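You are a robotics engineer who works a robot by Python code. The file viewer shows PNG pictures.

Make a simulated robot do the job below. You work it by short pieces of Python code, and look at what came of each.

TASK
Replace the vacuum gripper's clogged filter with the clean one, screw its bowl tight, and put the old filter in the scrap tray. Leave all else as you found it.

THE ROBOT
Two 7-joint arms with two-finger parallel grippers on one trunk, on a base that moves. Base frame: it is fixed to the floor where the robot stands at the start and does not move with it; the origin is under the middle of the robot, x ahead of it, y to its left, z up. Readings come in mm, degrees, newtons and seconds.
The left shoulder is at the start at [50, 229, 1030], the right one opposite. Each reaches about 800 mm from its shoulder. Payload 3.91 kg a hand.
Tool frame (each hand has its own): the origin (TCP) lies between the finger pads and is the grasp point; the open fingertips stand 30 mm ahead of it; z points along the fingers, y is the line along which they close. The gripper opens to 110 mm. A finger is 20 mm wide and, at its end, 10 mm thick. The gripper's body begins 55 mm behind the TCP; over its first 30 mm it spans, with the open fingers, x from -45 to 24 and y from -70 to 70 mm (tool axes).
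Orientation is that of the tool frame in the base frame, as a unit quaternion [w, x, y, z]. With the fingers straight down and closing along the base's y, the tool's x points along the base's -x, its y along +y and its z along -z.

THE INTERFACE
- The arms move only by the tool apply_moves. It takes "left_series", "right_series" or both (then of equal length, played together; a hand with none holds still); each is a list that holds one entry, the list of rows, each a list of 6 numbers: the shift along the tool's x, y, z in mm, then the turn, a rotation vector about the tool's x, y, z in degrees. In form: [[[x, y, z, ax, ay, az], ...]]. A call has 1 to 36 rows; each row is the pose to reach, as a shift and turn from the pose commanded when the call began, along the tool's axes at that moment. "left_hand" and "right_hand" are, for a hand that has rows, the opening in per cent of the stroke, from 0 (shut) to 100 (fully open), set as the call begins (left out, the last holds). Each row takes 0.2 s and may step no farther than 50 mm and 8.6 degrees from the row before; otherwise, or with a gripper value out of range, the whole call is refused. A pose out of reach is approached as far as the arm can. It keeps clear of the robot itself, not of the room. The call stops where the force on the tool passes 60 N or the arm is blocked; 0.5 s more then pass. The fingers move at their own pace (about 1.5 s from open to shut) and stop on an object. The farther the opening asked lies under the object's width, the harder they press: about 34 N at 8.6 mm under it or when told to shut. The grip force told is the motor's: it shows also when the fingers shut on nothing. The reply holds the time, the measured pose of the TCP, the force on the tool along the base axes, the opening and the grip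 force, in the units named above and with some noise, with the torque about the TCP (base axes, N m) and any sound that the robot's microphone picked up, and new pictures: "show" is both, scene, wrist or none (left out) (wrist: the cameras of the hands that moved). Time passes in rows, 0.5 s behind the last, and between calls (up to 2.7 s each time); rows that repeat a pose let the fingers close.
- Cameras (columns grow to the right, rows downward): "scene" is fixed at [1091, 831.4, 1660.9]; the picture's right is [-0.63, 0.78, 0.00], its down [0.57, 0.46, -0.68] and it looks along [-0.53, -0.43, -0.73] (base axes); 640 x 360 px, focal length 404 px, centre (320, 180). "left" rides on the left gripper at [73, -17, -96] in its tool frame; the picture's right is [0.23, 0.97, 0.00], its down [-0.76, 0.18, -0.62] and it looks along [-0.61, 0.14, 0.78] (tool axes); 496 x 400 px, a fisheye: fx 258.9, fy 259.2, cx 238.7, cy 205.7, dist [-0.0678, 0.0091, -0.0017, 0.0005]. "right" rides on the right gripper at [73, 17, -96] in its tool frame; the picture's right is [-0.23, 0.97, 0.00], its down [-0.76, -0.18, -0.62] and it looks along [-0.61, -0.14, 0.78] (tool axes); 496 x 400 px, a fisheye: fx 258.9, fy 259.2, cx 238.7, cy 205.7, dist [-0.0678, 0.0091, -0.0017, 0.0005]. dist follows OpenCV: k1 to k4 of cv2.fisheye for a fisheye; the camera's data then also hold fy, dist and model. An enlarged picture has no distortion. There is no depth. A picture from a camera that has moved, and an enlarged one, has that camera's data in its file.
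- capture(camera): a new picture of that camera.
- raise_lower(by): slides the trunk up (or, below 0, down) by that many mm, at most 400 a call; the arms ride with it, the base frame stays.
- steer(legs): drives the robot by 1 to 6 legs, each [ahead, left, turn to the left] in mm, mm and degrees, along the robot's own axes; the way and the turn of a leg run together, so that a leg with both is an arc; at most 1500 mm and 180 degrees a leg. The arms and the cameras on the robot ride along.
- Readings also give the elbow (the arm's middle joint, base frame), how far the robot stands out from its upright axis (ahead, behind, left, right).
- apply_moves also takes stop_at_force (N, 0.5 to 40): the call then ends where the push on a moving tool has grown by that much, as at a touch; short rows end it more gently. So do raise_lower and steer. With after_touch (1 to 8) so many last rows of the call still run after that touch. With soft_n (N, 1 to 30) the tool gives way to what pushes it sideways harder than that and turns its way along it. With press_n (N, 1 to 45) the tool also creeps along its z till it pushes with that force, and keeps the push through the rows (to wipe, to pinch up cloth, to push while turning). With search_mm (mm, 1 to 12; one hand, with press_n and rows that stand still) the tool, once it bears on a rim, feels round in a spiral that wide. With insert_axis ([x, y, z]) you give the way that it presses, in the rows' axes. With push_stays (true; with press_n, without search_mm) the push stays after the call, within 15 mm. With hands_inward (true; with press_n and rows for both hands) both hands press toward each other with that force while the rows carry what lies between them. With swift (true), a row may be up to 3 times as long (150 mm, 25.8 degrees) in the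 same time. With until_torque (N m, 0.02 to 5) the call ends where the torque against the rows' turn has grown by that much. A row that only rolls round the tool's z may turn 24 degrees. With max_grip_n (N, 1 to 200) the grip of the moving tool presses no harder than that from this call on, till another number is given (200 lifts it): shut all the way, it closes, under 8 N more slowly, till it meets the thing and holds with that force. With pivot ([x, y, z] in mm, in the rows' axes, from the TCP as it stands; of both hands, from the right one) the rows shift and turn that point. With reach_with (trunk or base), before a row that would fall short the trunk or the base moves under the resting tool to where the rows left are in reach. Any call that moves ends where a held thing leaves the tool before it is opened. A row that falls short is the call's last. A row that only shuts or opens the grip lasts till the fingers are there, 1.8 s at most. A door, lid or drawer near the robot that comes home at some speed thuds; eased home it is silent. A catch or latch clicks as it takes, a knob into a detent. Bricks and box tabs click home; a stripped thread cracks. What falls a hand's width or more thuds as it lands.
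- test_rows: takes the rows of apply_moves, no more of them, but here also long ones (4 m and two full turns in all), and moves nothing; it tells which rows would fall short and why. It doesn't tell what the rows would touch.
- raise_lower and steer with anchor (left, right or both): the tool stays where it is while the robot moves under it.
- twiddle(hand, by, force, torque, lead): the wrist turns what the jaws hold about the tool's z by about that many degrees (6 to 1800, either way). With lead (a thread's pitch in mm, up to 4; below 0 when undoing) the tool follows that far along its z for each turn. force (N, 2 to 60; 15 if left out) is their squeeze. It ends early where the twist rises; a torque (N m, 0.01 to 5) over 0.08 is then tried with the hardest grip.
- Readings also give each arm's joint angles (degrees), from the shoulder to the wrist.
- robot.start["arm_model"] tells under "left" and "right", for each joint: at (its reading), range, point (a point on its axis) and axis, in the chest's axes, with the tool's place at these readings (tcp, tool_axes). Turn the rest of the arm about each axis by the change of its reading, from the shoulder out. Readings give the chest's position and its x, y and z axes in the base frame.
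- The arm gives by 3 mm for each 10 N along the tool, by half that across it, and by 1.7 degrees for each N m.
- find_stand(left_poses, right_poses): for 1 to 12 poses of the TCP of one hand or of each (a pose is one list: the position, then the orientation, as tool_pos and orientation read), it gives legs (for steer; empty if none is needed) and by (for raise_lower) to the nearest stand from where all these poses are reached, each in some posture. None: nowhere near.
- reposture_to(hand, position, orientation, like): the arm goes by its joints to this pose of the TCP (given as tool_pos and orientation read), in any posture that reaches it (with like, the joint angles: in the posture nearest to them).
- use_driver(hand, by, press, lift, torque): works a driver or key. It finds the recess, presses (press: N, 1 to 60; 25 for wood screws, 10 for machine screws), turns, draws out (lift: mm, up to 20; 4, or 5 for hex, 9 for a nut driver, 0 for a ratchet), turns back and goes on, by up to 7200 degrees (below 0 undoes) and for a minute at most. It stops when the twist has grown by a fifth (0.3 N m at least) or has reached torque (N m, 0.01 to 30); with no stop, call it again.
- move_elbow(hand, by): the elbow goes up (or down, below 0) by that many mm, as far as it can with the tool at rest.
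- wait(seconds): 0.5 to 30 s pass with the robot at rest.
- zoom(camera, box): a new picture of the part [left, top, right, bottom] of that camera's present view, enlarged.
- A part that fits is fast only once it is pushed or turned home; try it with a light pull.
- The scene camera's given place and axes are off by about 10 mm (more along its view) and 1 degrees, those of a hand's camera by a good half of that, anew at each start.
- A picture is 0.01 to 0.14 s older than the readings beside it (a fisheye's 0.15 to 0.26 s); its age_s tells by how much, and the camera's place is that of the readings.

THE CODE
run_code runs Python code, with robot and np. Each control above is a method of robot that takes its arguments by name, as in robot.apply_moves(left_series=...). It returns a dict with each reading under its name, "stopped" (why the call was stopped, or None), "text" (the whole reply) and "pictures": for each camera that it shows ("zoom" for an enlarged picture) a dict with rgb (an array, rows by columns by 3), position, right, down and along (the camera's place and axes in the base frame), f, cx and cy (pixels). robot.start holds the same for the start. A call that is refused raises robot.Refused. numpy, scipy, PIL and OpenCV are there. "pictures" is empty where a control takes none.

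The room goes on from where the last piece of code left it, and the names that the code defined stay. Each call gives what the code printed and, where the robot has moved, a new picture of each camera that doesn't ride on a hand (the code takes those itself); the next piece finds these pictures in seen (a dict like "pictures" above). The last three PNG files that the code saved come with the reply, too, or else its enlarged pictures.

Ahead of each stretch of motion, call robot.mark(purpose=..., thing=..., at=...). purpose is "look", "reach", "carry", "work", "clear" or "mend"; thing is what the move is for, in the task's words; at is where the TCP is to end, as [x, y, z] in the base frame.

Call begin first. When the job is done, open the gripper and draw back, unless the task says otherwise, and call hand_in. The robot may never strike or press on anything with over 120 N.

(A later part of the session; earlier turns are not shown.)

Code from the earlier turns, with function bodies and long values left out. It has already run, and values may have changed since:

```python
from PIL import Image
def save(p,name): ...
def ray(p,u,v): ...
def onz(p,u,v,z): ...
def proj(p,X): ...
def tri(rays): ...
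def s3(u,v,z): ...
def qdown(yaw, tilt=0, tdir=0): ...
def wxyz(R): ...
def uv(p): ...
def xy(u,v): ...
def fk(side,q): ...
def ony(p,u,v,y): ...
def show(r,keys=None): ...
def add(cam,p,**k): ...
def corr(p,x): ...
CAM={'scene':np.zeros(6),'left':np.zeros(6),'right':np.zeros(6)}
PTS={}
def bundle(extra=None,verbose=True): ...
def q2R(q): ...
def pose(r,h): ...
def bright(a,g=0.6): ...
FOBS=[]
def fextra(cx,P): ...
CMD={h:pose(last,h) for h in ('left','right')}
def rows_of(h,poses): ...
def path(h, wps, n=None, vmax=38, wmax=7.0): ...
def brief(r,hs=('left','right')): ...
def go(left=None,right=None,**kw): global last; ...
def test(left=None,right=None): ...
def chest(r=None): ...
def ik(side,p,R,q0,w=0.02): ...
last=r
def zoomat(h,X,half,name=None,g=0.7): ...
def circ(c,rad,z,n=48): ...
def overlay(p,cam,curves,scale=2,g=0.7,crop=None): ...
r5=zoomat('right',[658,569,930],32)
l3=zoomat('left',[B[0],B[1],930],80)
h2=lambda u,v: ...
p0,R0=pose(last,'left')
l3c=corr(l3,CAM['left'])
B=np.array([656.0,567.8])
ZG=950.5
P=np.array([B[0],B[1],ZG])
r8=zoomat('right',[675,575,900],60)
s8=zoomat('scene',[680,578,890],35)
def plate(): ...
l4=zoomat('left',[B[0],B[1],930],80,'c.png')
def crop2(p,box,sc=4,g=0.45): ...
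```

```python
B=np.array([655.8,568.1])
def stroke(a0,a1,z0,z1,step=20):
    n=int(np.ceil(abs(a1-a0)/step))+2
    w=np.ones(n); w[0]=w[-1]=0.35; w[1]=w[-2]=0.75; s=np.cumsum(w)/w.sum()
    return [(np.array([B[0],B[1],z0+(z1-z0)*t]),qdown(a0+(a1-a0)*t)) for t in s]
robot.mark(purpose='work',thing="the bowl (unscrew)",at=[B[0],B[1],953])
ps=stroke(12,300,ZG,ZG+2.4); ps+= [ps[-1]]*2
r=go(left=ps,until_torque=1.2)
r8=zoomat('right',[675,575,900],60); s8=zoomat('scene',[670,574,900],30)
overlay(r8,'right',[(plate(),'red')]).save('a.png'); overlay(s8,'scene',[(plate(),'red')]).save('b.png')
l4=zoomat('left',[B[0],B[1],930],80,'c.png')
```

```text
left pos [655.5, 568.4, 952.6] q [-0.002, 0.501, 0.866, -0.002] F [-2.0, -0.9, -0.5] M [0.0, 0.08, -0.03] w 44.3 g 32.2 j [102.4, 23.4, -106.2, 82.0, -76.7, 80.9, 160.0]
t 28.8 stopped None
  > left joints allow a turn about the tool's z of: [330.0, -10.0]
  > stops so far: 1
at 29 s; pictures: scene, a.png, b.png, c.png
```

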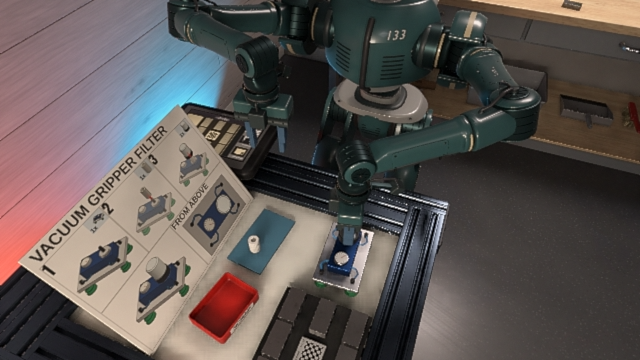

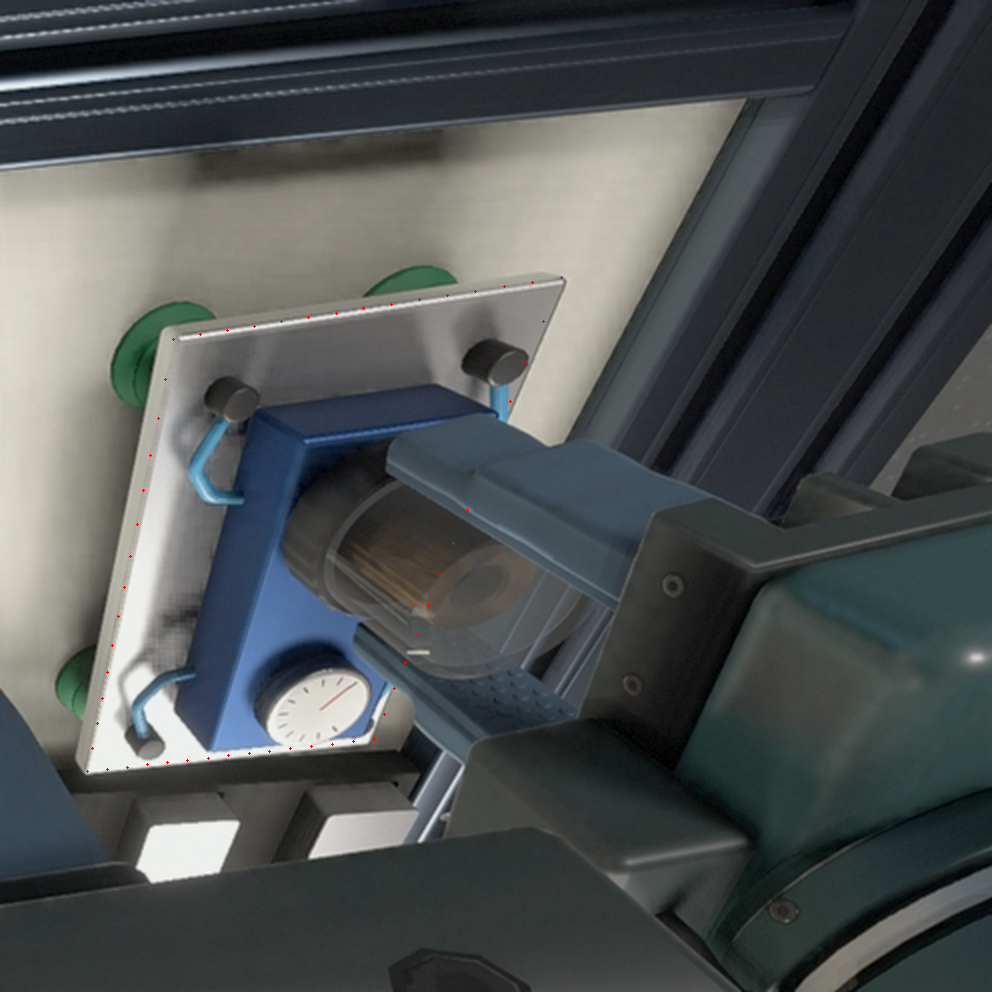

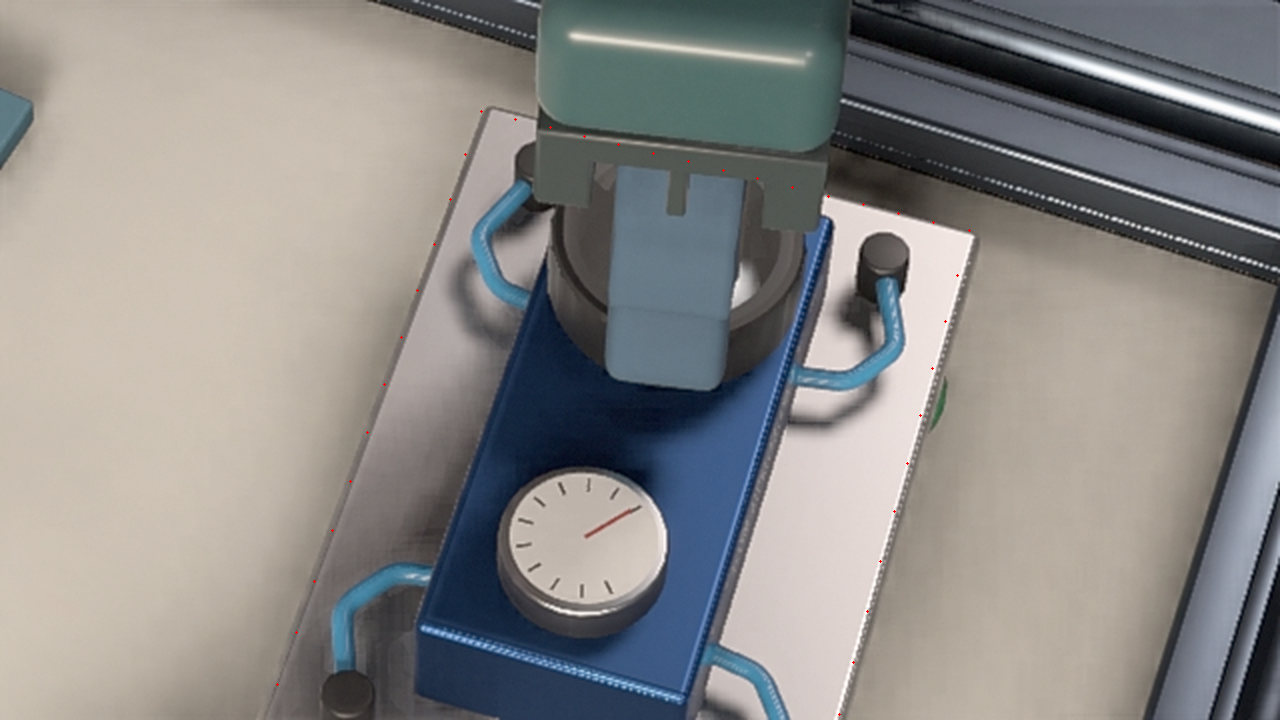

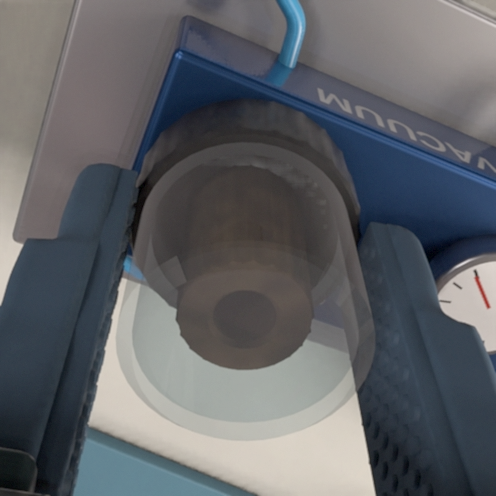

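```python
robot.mark(purpose='work',thing="the bowl (light pull: is it off?)",at=[B[0],B[1],955])
r=go(left=[(np.array([B[0],B[1],ZG+2.4+d]),qdown(300)) for d in (0.7,1.4,2.0,2.0,2.0)],stop_at_force=4)
```

```text
left pos [655.9, 568.5, 954.4] q [0.0, 0.5, 0.866, 0.001] F [1.5, -0.1, 0.3] M [0.13, -0.16, -0.02] w 39.8 g 33.4 j [102.6, 23.4, -106.2, 82.1, -77.0, 80.9, 160.1]
t 30.1 stopped stopped in row 4 (left hand): the force on the tool changed by as much as was asked; the commanded pose now lies on the row's line, as far along as the tool got
  > left joints allow a turn about the tool's z of: [330.0, -10.0]
  > stops so far: 1
  > stopped in row 4 (left hand): the force on the tool changed by as much as was asked; the commanded pose now lies on the row's line, as far along as the tool got
at 30 s; pictures: scene
```

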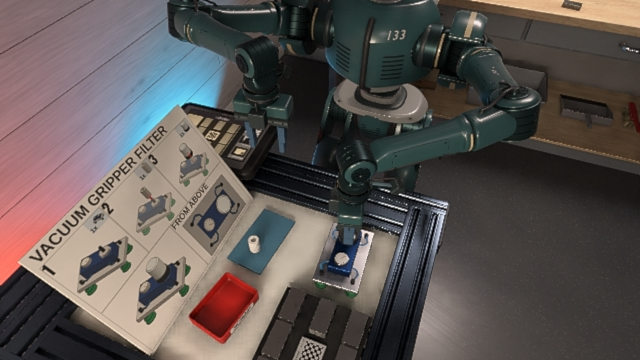

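```python
l6=zoomat('left',[B[0],B[1],930],80); r9=zoomat('right',[B[0],B[1],925],32)
c=np.r_[B,945]
cv=[(circ(c,23.7,920),'lime'),(circ(c,23.7,904),'cyan'),(circ(c,20.8,956),'yellow')]
overlay(l6,'left',cv,g=0.5).save('a.png'); overlay(r9,'right',cv,g=0.5).save('b.png'); overlay(r5,'right',cv,g=0.5).save('c.png')
```

```text
at 30 s; pictures: a.png, b.png, c.png
```

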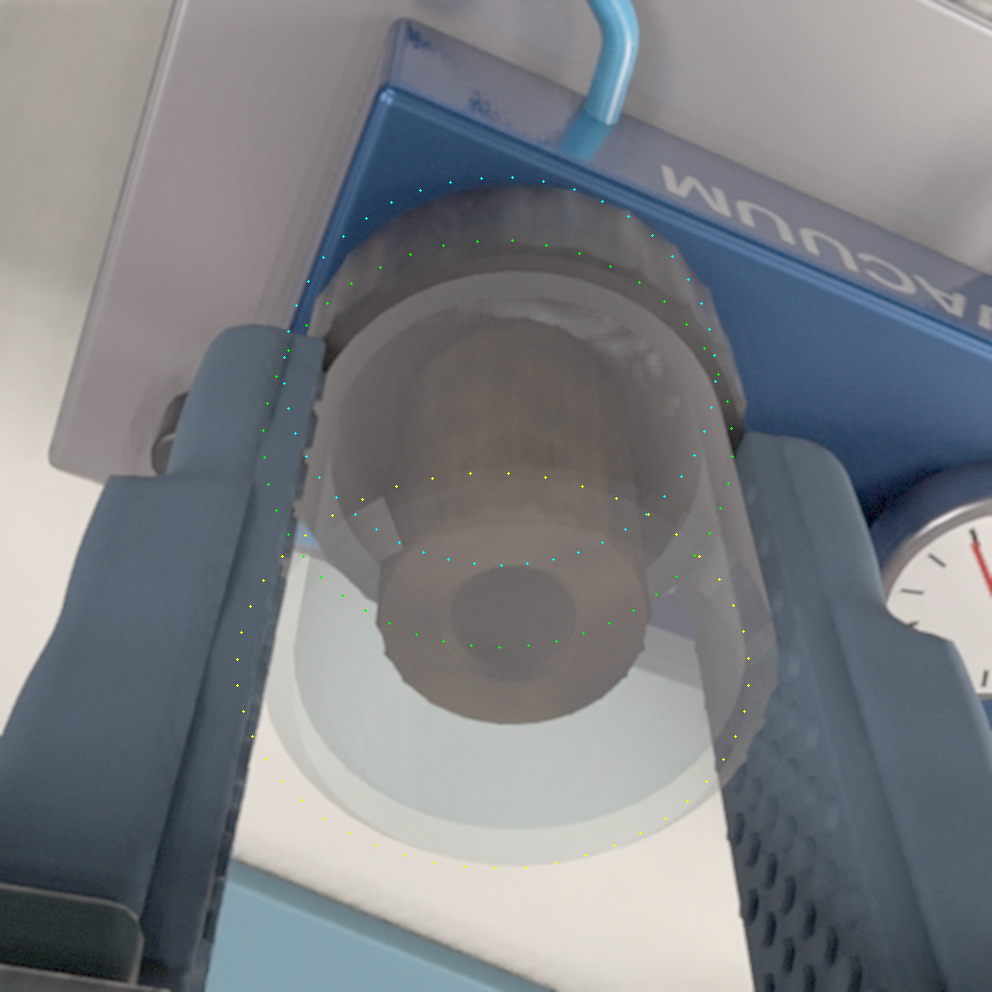

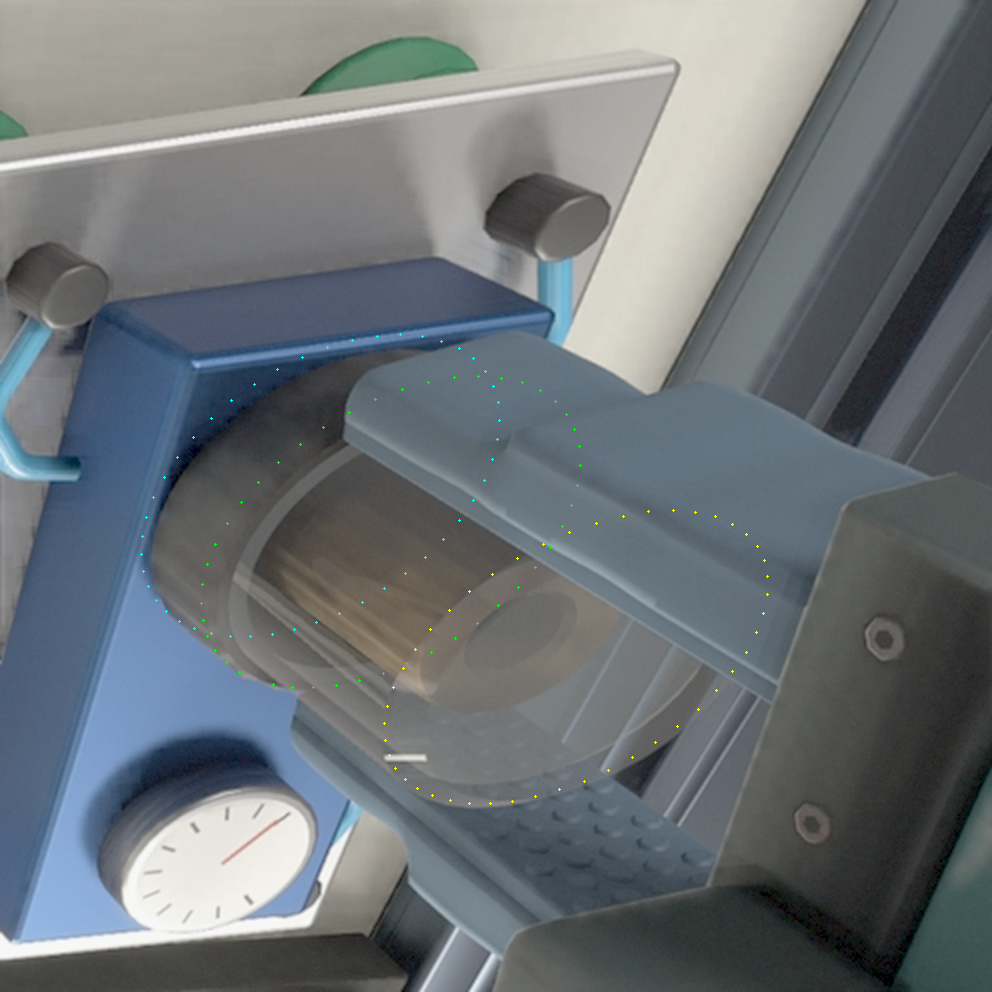

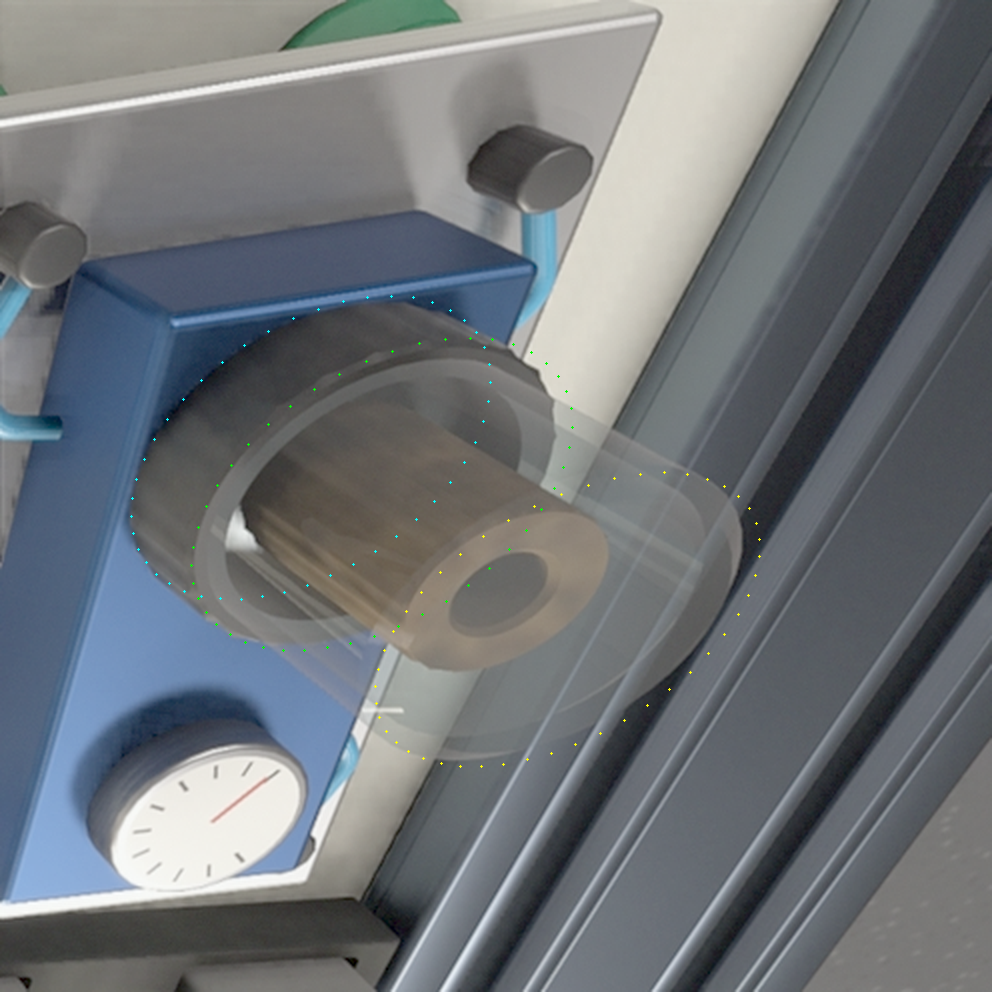

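```python
B=np.array([656.0,568.0]); Z=955.0
robot.mark(purpose='work',thing="the bowl (new grip, unscrew further)",at=[B[0],B[1],958])
CMD['left']=(CMD['left'][0],CMD['left'][1])
ps=[(np.array([B[0],B[1],954.6]),qdown(300))]*2+stroke(300,-22,954.6,Z,step=21)
r=go(left=ps,left_hand=50)
r=go(left=[ps[-1]]*3,left_hand=0)
ps=stroke(-22,302,Z,Z+3.3,step=20); ps+=[ps[-1]]*2
r=go(left=ps,until_torque=0.8)
l6=zoomat('left',[B[0],B[1],930],80); r9=zoomat('right',[B[0],B[1],925],32)
cv=[(circ(c,23.7,923),'lime'),(circ(c,23.7,908),'cyan'),(circ(c,20.8,959),'yellow')]
overlay(l6,'left',cv,g=0.5).save('a.png'); overlay(r9,'right',cv,g=0.5).save('b.png')
```

```text
left pos [655.4, 568.5, 953.1] q [-0.001, 0.195, 0.981, 0.0] F [-0.5, 0.3, -0.6] M [-0.02, 0.0, -0.02] w 55.0 g 0.1 j [93.6, 24.8, -92.7, 82.2, -86.5, 89.4, -161.0]
t 34.4 stopped None
  > left joints allow a turn about the tool's z of: [10.0, -330.0]
  > stops so far: 1
left pos [656.2, 568.9, 952.9] q [-0.002, 0.192, 0.981, 0.0] F [1.1, 3.2, -0.1] M [-0.08, -0.01, 0.04] w 41.0 g 33.9 j [93.6, 24.8, -92.7, 82.1, -86.6, 89.4, -160.8]
t 35.5 stopped None
  > left joints allow a turn about the tool's z of: [10.0, -330.0]
  > stops so far: 1
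left pos [655.4, 567.6, 955.5] q [0.0, 0.487, 0.873, -0.001] F [-0.2, -1.0, -2.6] M [0.04, -0.04, 0.0] w 41.0 g 34.0 j [102.6, 23.4, -105.8, 82.1, -76.8, 81.2, 162.0]
t 39.8 stopped None
  > left joints allow a turn about the tool's z of: [330.0, -10.0]
  > stops so far: 1
at 40 s; pictures: scene, a.png, b.png
```

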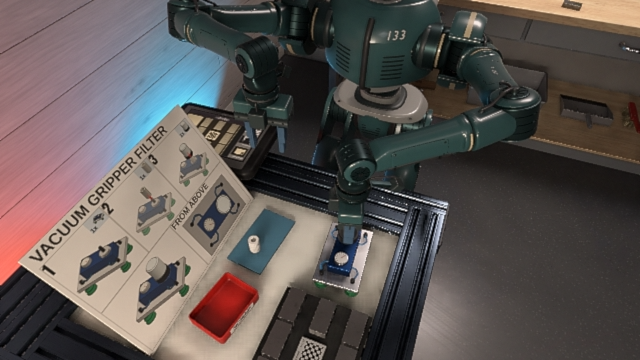

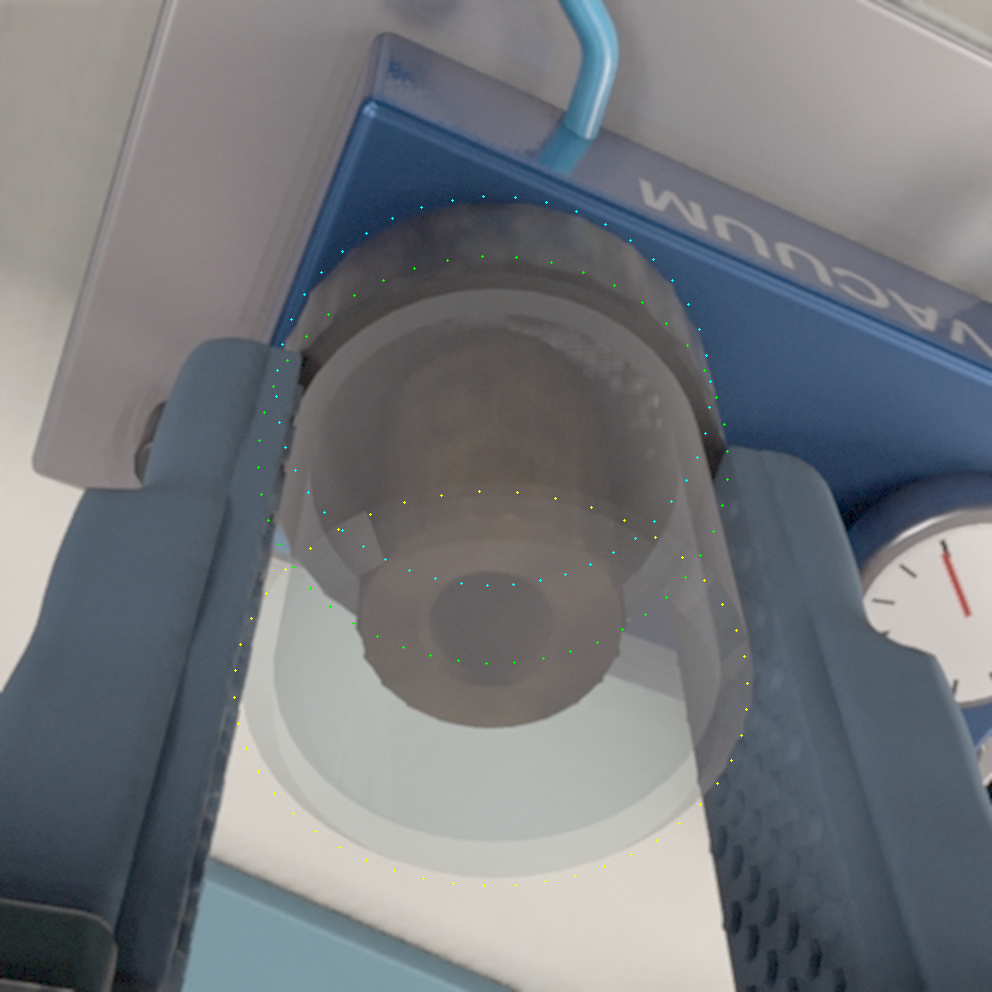

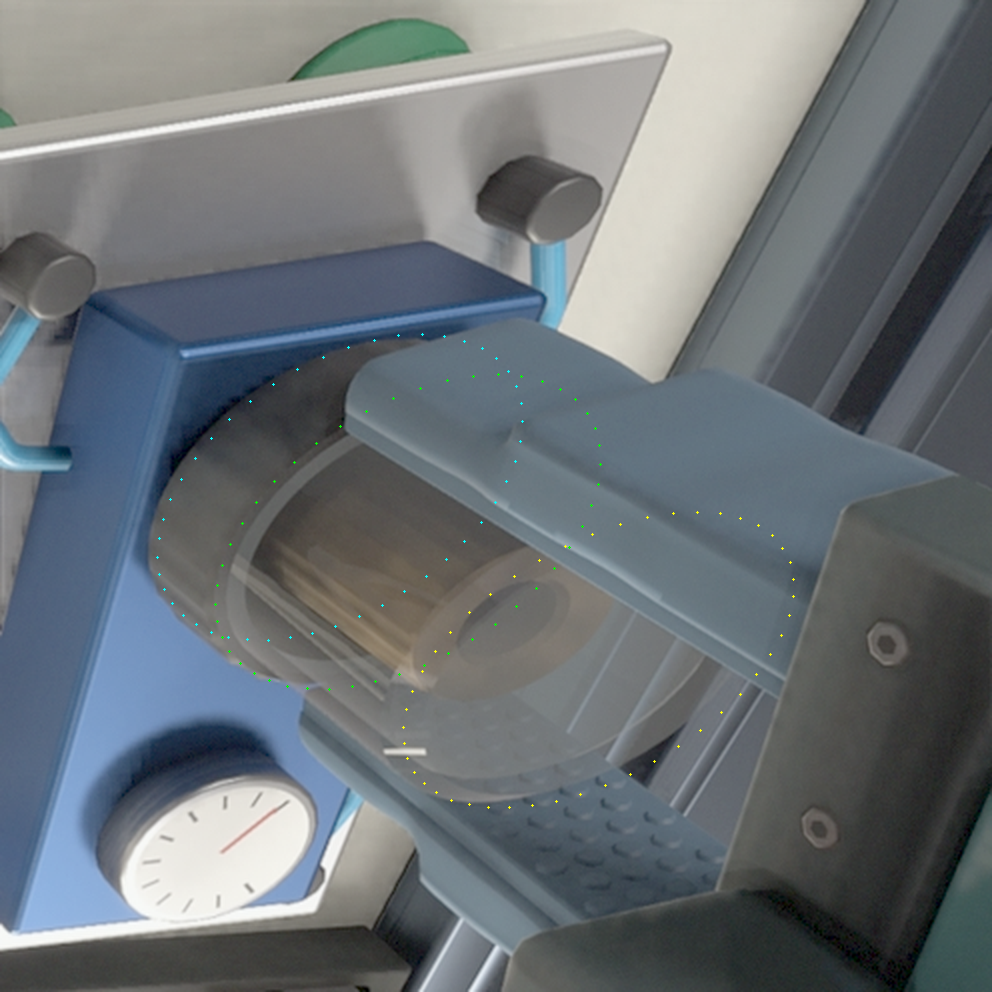

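```python
CMD['left']=(np.array([655.6,568.0,956.3]),CMD['left'][1])
B=np.array([655.7,568.1]); Z=956.0
robot.mark(purpose='work',thing="the bowl (new grip, unscrew further)",at=[B[0],B[1],959])
ps=[(np.array([B[0],B[1],956.2]),qdown(302))]*2+stroke(302,-22,956.2,Z,step=21)
r=go(left=ps,left_hand=50)
r=go(left=[ps[-1]]*3,left_hand=0)
ps=stroke(-22,302,Z,Z+2.8,step=20); ps+=[ps[-1]]*2
r=go(left=ps,until_torque=0.8)
l6=zoomat('left',[B[0],B[1],930],80); r9=zoomat('right',[B[0],B[1],925],32)
overlay(l6,'left',cv,g=0.5).save('a.png'); overlay(r9,'right',cv,g=0.5).save('b.png')
```

```text
left pos [656.4, 568.0, 958.0] q [-0.003, 0.192, 0.981, -0.002] F [0.4, -0.3, -0.1] M [0.02, 0.0, 0.0] w 54.8 g 0.1 j [93.2, 24.6, -92.0, 81.7, -86.8, 89.9, -160.9]
t 44.4 stopped None
  > left joints allow a turn about the tool's z of: [10.0, -330.0]
  > stops so far: 1
left pos [656.1, 567.5, 958.0] q [-0.002, 0.193, 0.981, -0.002] F [-0.8, -0.3, -0.5] M [0.01, 0.01, 0.01] w 41.3 g 33.6 j [93.1, 24.6, -92.0, 81.8, -86.8, 89.9, -160.9]
t 45.8 stopped None
  > left joints allow a turn about the tool's z of: [10.0, -330.0]
  > stops so far: 1
left pos [655.9, 568.3, 958.5] q [-0.003, 0.487, 0.874, -0.001] F [-1.3, -0.7, -1.7] M [0.03, -0.1, 0.06] w 41.3 g 33.8 j [102.9, 23.3, -105.8, 81.8, -76.4, 81.7, 161.7]
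t 50.6 stopped None
  > left joints allow a turn about the tool's z of: [330.0, -10.0]
  > stops so far: 1
at 51 s; pictures: scene, a.png, b.png
```

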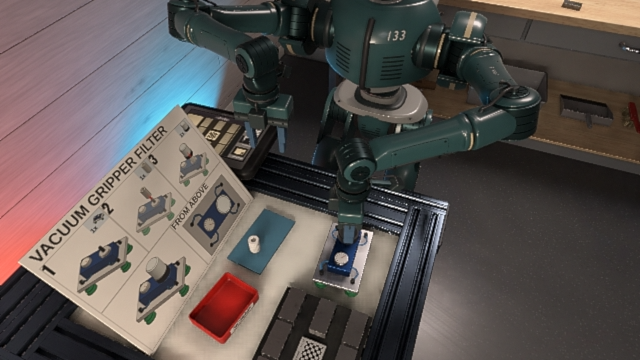

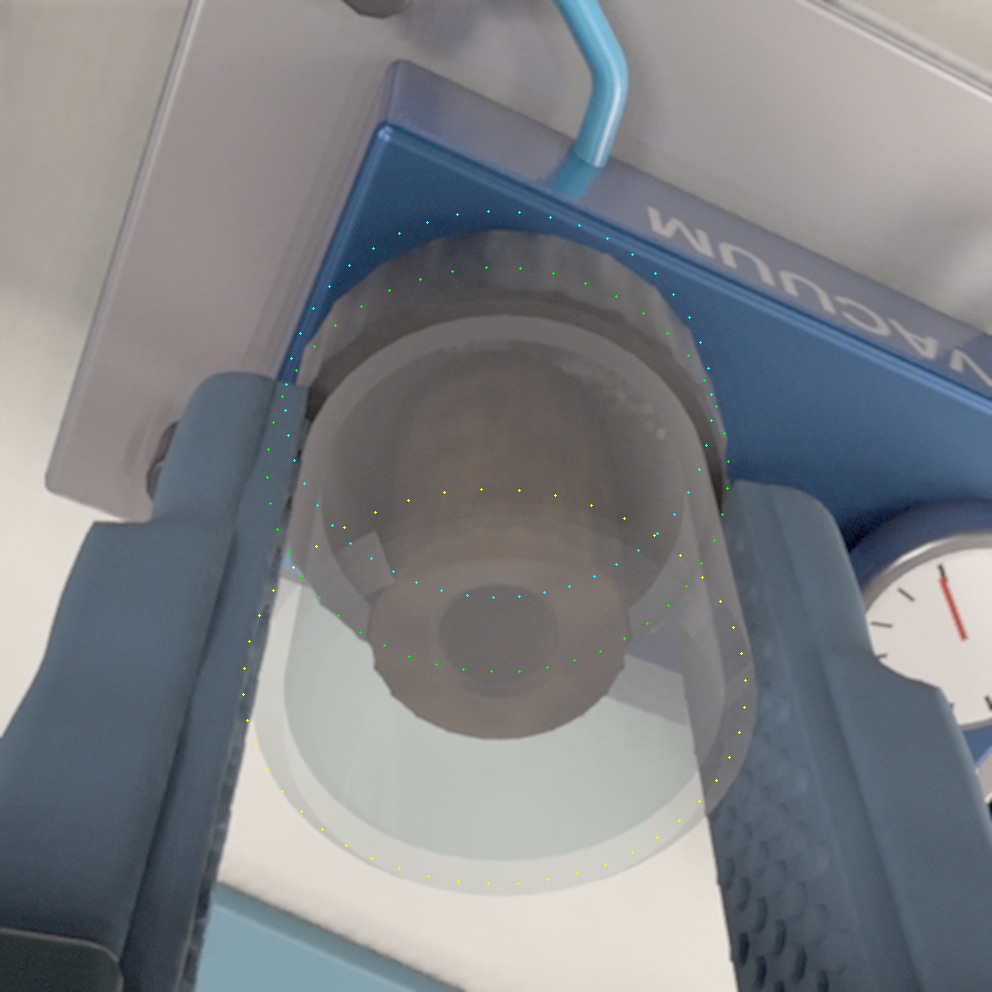

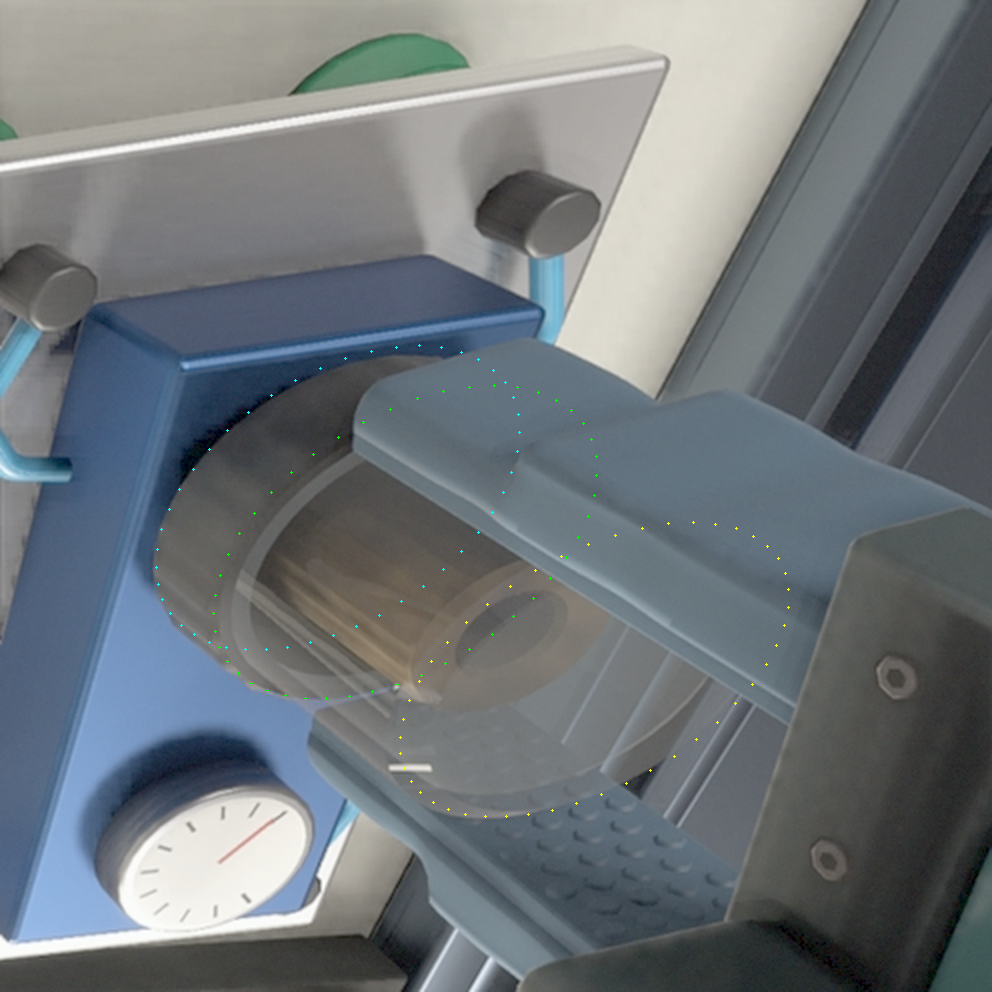

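```python
robot.mark(purpose='work',thing="the bowl (lift it off the neck)",at=[B[0],B[1],968])
CMD['left']=(np.array([655.9,568.2,958.8]),qdown(302))
r=go(left=[(np.array([655.9,568.2,958.8+d]),qdown(302)) for d in (0.8,1.8,3,5,7.5,10)],stop_at_force=4)
```

```text
left pos [654.9, 568.9, 957.8] q [-0.003, 0.488, 0.873, -0.001] F [-2.7, -0.7, -3.4] M [0.04, -0.01, -0.01] w 41.3 g 33.6 j [102.9, 23.4, -105.7, 82.0, -76.5, 81.7, 161.7]
t 51.9 stopped stopped in row 4 (left hand): the force on the tool changed by as much as was asked; the commanded pose now lies on the row's line, as far along as the tool got
  > left joints allow a turn about the tool's z of: [330.0, -10.0]
  > stops so far: 1
  > stopped in row 4 (left hand): the force on the tool changed by as much as was asked; the commanded pose now lies on the row's line, as far along as the tool got
at 52 s; pictures: scene
```

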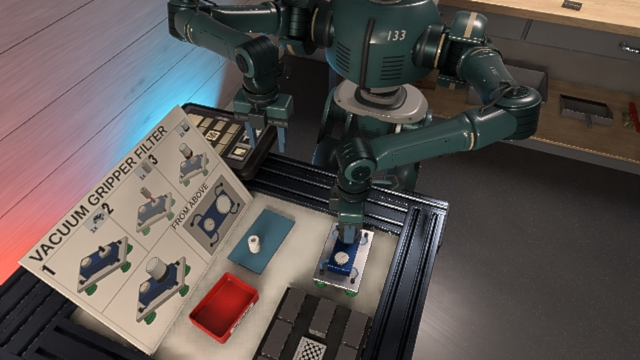

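```python
CMD['left']=(np.array([655.9,568.2,958.6]),qdown(302))
B=np.array([655.9,568.2]); Z=959.0
robot.mark(purpose='work',thing="the bowl (new grip, unscrew further)",at=[B[0],B[1],962])
ps=[(np.array([B[0],B[1],958.6]),qdown(302))]*2+stroke(302,-22,958.6,Z,step=21)
r=go(left=ps,left_hand=50)
r=go(left=[ps[-1]]*3,left_hand=0)
ps=stroke(-22,302,Z,Z+3.4,step=20); ps+=[ps[-1]]*2
r=go(left=ps,until_torque=0.8)
cv=[(circ(c,23.7,925.5),'lime'),(circ(c,23.7,910.5),'cyan'),(circ(c,20.8,961.5),'yellow')]
l6=zoomat('left',[B[0],B[1],930],80); r9=zoomat('right',[B[0],B[1],925],32)
overlay(l6,'left',cv,g=0.5).save('a.png'); overlay(r9,'right',cv,g=0.5).save('b.png')
```

```text
left pos [655.4, 567.4, 959.5] q [-0.001, 0.191, 0.982, -0.001] F [0.2, -0.6, -0.1] M [0.05, 0.02, -0.03] w 54.9 g 0.1 j [94.1, 24.7, -92.0, 81.7, -86.1, 90.3, -160.9]
t 58.0 stopped None
  > left joints allow a turn about the tool's z of: [10.0, -330.0]
  > stops so far: 1
left pos [656.4, 566.2, 957.9] q [-0.001, 0.191, 0.982, -0.001] F [0.6, 0.2, -0.6] M [0.02, 0.01, 0.0] w 40.7 g 34.2 j [94.0, 24.6, -92.0, 81.8, -86.2, 90.1, -160.8]
t 59.2 stopped None
  > left joints allow a turn about the tool's z of: [10.0, -330.0]
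  > stops so far: 1
left pos [656.4, 567.6, 962.8] q [0.0, 0.485, 0.874, -0.002] F [0.1, 0.4, -0.5] M [-0.02, 0.0, -0.05] w 40.7 g 33.7 j [102.4, 23.7, -104.1, 81.8, -77.2, 82.7, 162.0]
t 63.5 stopped None
  > left joints allow a turn about the tool's z of: [330.0, -10.0]
  > stops so far: 1
at 64 s; pictures: scene, a.png, b.png
```

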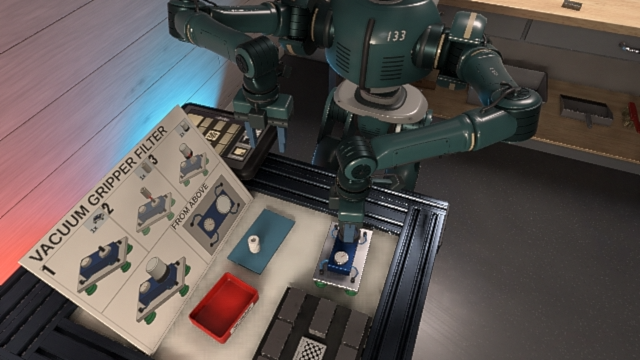

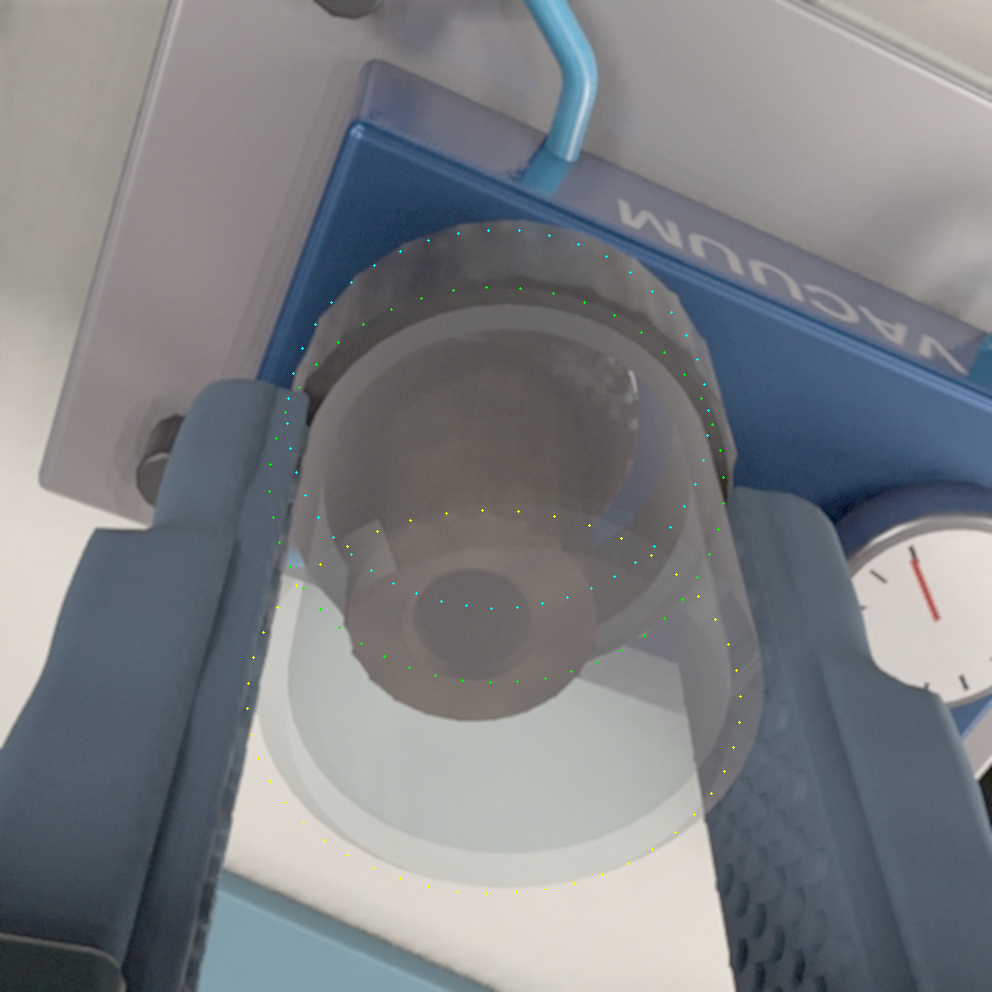

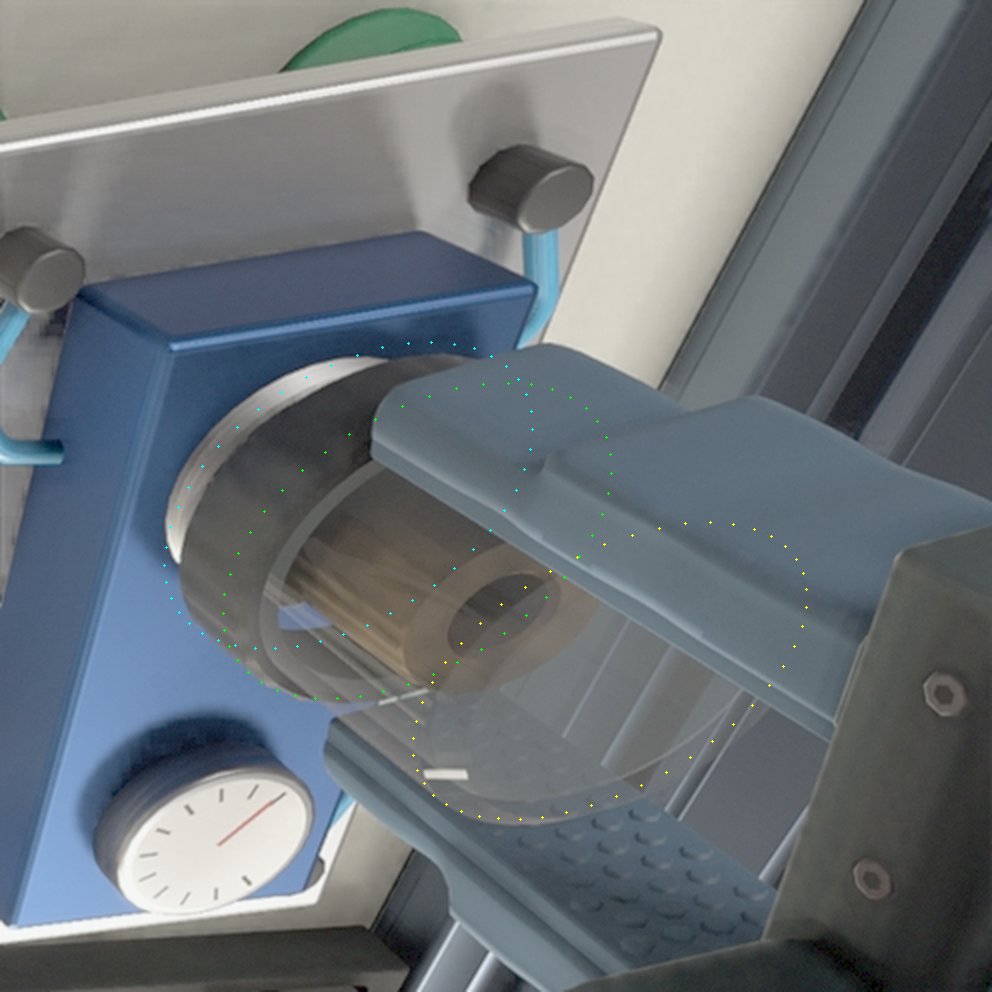

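```python
lb_off=l6; lb_off_pose=pose(last,'left')
robot.mark(purpose='carry',thing="the bowl (off the filter, held aside) while the right hand reaches for the old filter",at=[600,745,1040])
lp=path('left',[([655.9,568.2,985],qdown(302)),([655.5,569.5,1010],qdown(302)),([640,620,1036],qdown(302)),([600,750,1040],qdown(302))],vmax=26)
rp=path('right',[([655,500,1045],qdown(29)),([656,567.8,1000],qdown(30))],vmax=32)
rp=[CMD['right']]*(len(lp)-len(rp)+4)+rp
for a,b in zip(lp+[lp[-1]]*4,rp): print(a[0],b[0],np.linalg.norm(a[0][:2]-b[0][:2]).round())
test(left=lp)
```

```text
[655.9 568.2 966.2] [ 655.  345. 1075.] 223.0
[655.9 568.2 977.4] [ 655.  345. 1075.] 223.0
[655.8 568.5 997.1] [ 655.  345. 1075.] 224.0
[ 654.6  572.3 1015.9] [ 655.  345. 1075.] 227.0
[ 648.6  591.8 1028.6] [ 655.  345. 1075.] 247.0
[ 641.   616.8 1035.7] [ 655.  345. 1075.] 272.0
[ 634.5  637.8 1037.1] [ 655.  345. 1075.] 293.0
[ 628.   659.  1038.2] [ 655.   351.4 1074.9] 309.0
[ 621.3  680.8 1039. ] [ 655.   370.4 1074.1] 312.0
[ 614.5  703.  1039.6] [ 655.   400.1 1070.7] 306.0
[ 608.2  723.3 1039.9] [ 655.   428.8 1065.3] 298.0
[ 603.7  738.  1040. ] [ 655.   456.5 1058.4] 286.0
[ 600.9  747.  1040. ] [ 655.   483.3 1050.5] 269.0
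[ 600.  750. 1040.] [ 655.   509.1 1041.4] 247.0
[ 600.  750. 1040.] [ 655.3  533.8 1027.2] 223.0
[ 600.  750. 1040.] [ 655.7  552.9 1012.6] 205.0
[ 600.  750. 1040.] [ 655.9  564.1 1003.2] 194.0
[ 600.  750. 1040.] [ 656.   567.8 1000. ] 191.0
every row is in reach
at 64 s; pictures: scene
```

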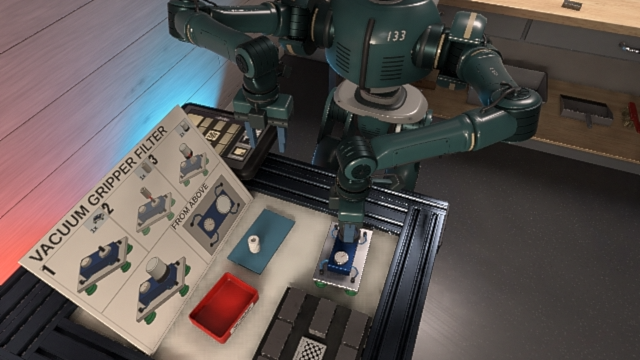

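```python
robot.mark(purpose='carry',thing="the bowl (off the filter, held aside) while the right hand reaches for the old filter",at=[600,750,1040])
r=go(left=lp,right=rp,right_hand=42)
L=robot.capture(camera='left')['pictures']['left']; R=robot.capture(camera='right')['pictures']['right']
Image.fromarray(np.hstack([L['rgb'],R['rgb']])).save('c.png')
r10=zoomat('right',[656,568,925],60)
c=PTS['oldtop']
overlay(r10,'right',[(circ(c,11.8,c[2]),'red'),(circ(c,19,911),'lime')]).save('a.png')
s10=zoomat('scene',[656,568,930],25,'b.png')
```

```text
left pos [600.8, 749.8, 1038.5] q [0.002, 0.487, 0.874, -0.001] F [-0.9, 0.6, -0.3] M [0.0, 0.02, 0.0] w 40.7 g 33.8 j [110.7, 48.0, -102.7, 84.3, -76.5, 94.2, 141.2]
right pos [655.8, 564.6, 999.0] q [0.001, -0.257, 0.966, -0.001] F [-0.9, -0.8, 0.4] M [0.01, -0.03, -0.01] w 46.6 g 0.1 j [99.2, -10.7, -93.8, 49.1, -79.8, 91.8, -134.3]
t 67.6 stopped None
  > left joints allow a turn about the tool's z of: [310.0, -30.0]
  > right joints allow a turn about the tool's z of: [310.0, -30.0]
  > stops so far: 1
at 68 s; pictures: scene, c.png, a.png, b.png
```

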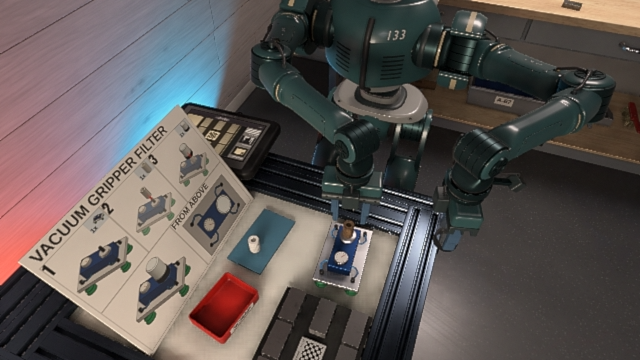

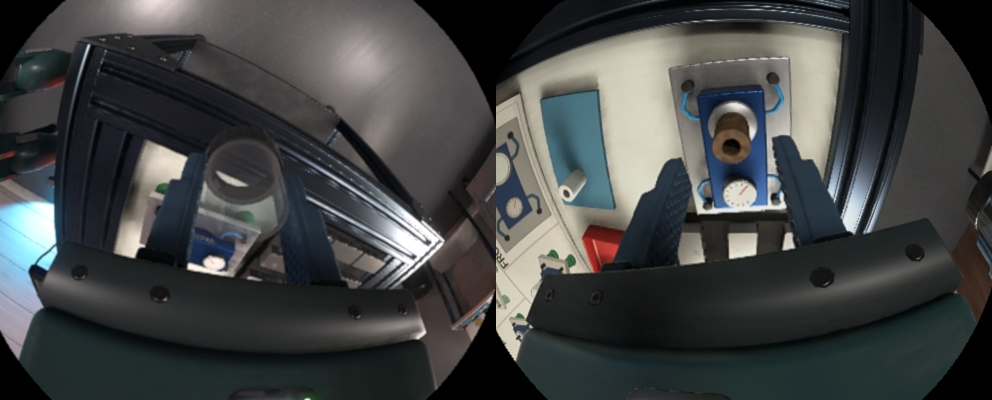

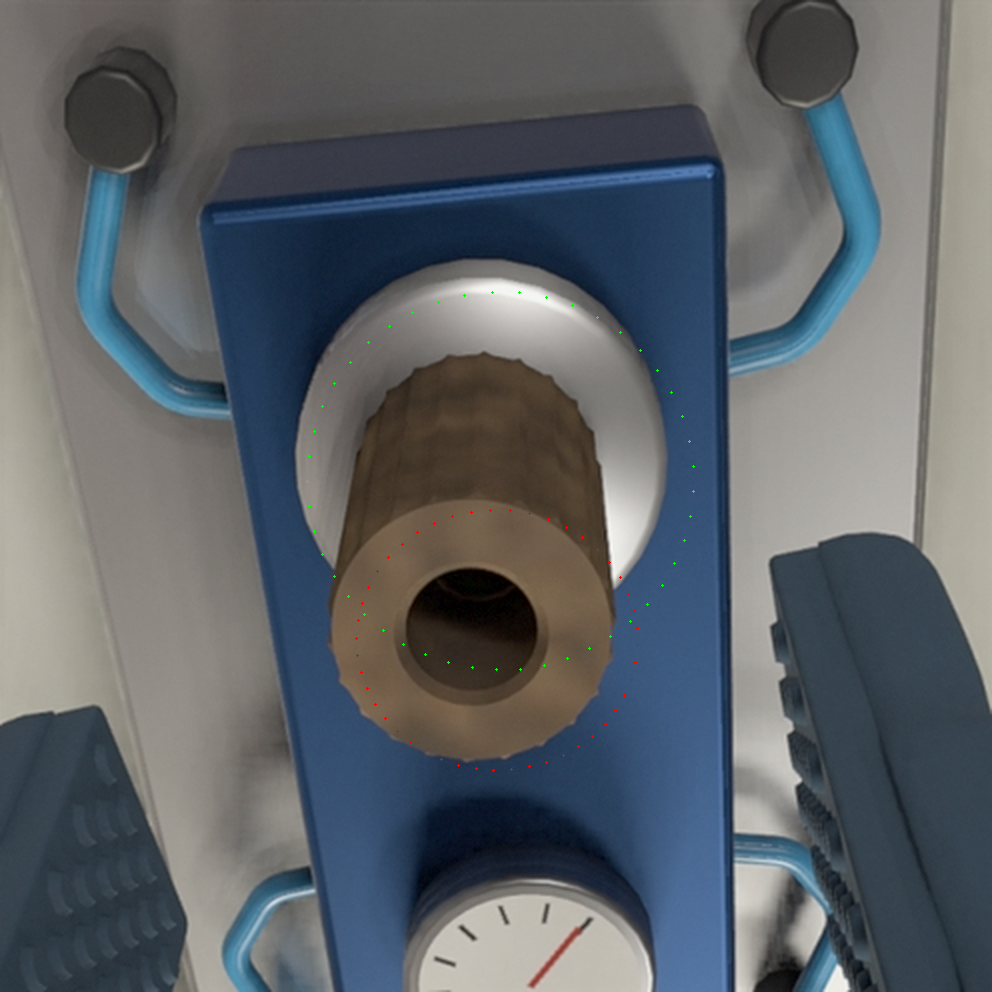

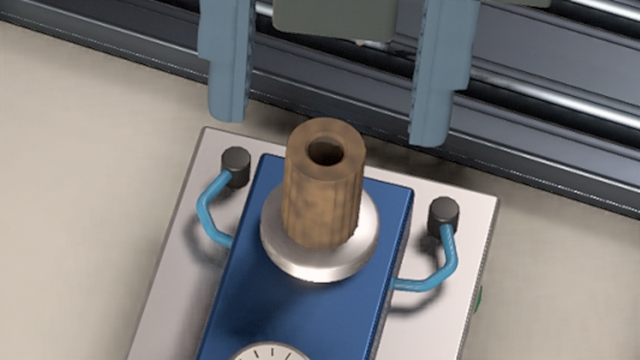

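```python
np.set_printoptions(precision=2,suppress=True)
for i in range(4):
    c_=robot.capture(camera='right'); p=c_['pictures']['right']; print(p['position'],p['along']*100,c_.get('right_tool_pos'),list(c_.keys())[:6])
print(r10['position'], last['right_tool_pos'])
p0,R0=pose(last,'right'); print(R0.inv().apply(r10['position']-p0))
p0,R0=pose(last,'left'); print(R0.inv().apply(L['position']-p0))
r11=zoomat('right',[656,568,965],75)
Image.fromarray(bright(r11['rgb'])).resize((992,992),Image.LANCZOS).save('a.png')
```

```text
[ 581.7  542.8 1094.5] [ 59.94  17.71 -78.07] None ['stopped', 'text', 'taken', 'pictures']
[ 581.7  542.8 1094.5] [ 59.94  17.71 -78.07] None ['stopped', 'text', 'taken', 'pictures']
[ 581.7  542.8 1094.5] [ 59.94  17.71 -78.07] None ['stopped', 'text', 'taken', 'pictures']
[ 581.7  542.8 1094.5] [ 59.94  17.71 -78.07] None ['stopped', 'text', 'taken', 'pictures']
[ 581.7  542.8 1094.5] [655.8, 564.6, 999.0]
[ 75.    17.67 -95.65]
[ 74.35 -16.51 -97.74]
at 68 s; pictures: a.png
```

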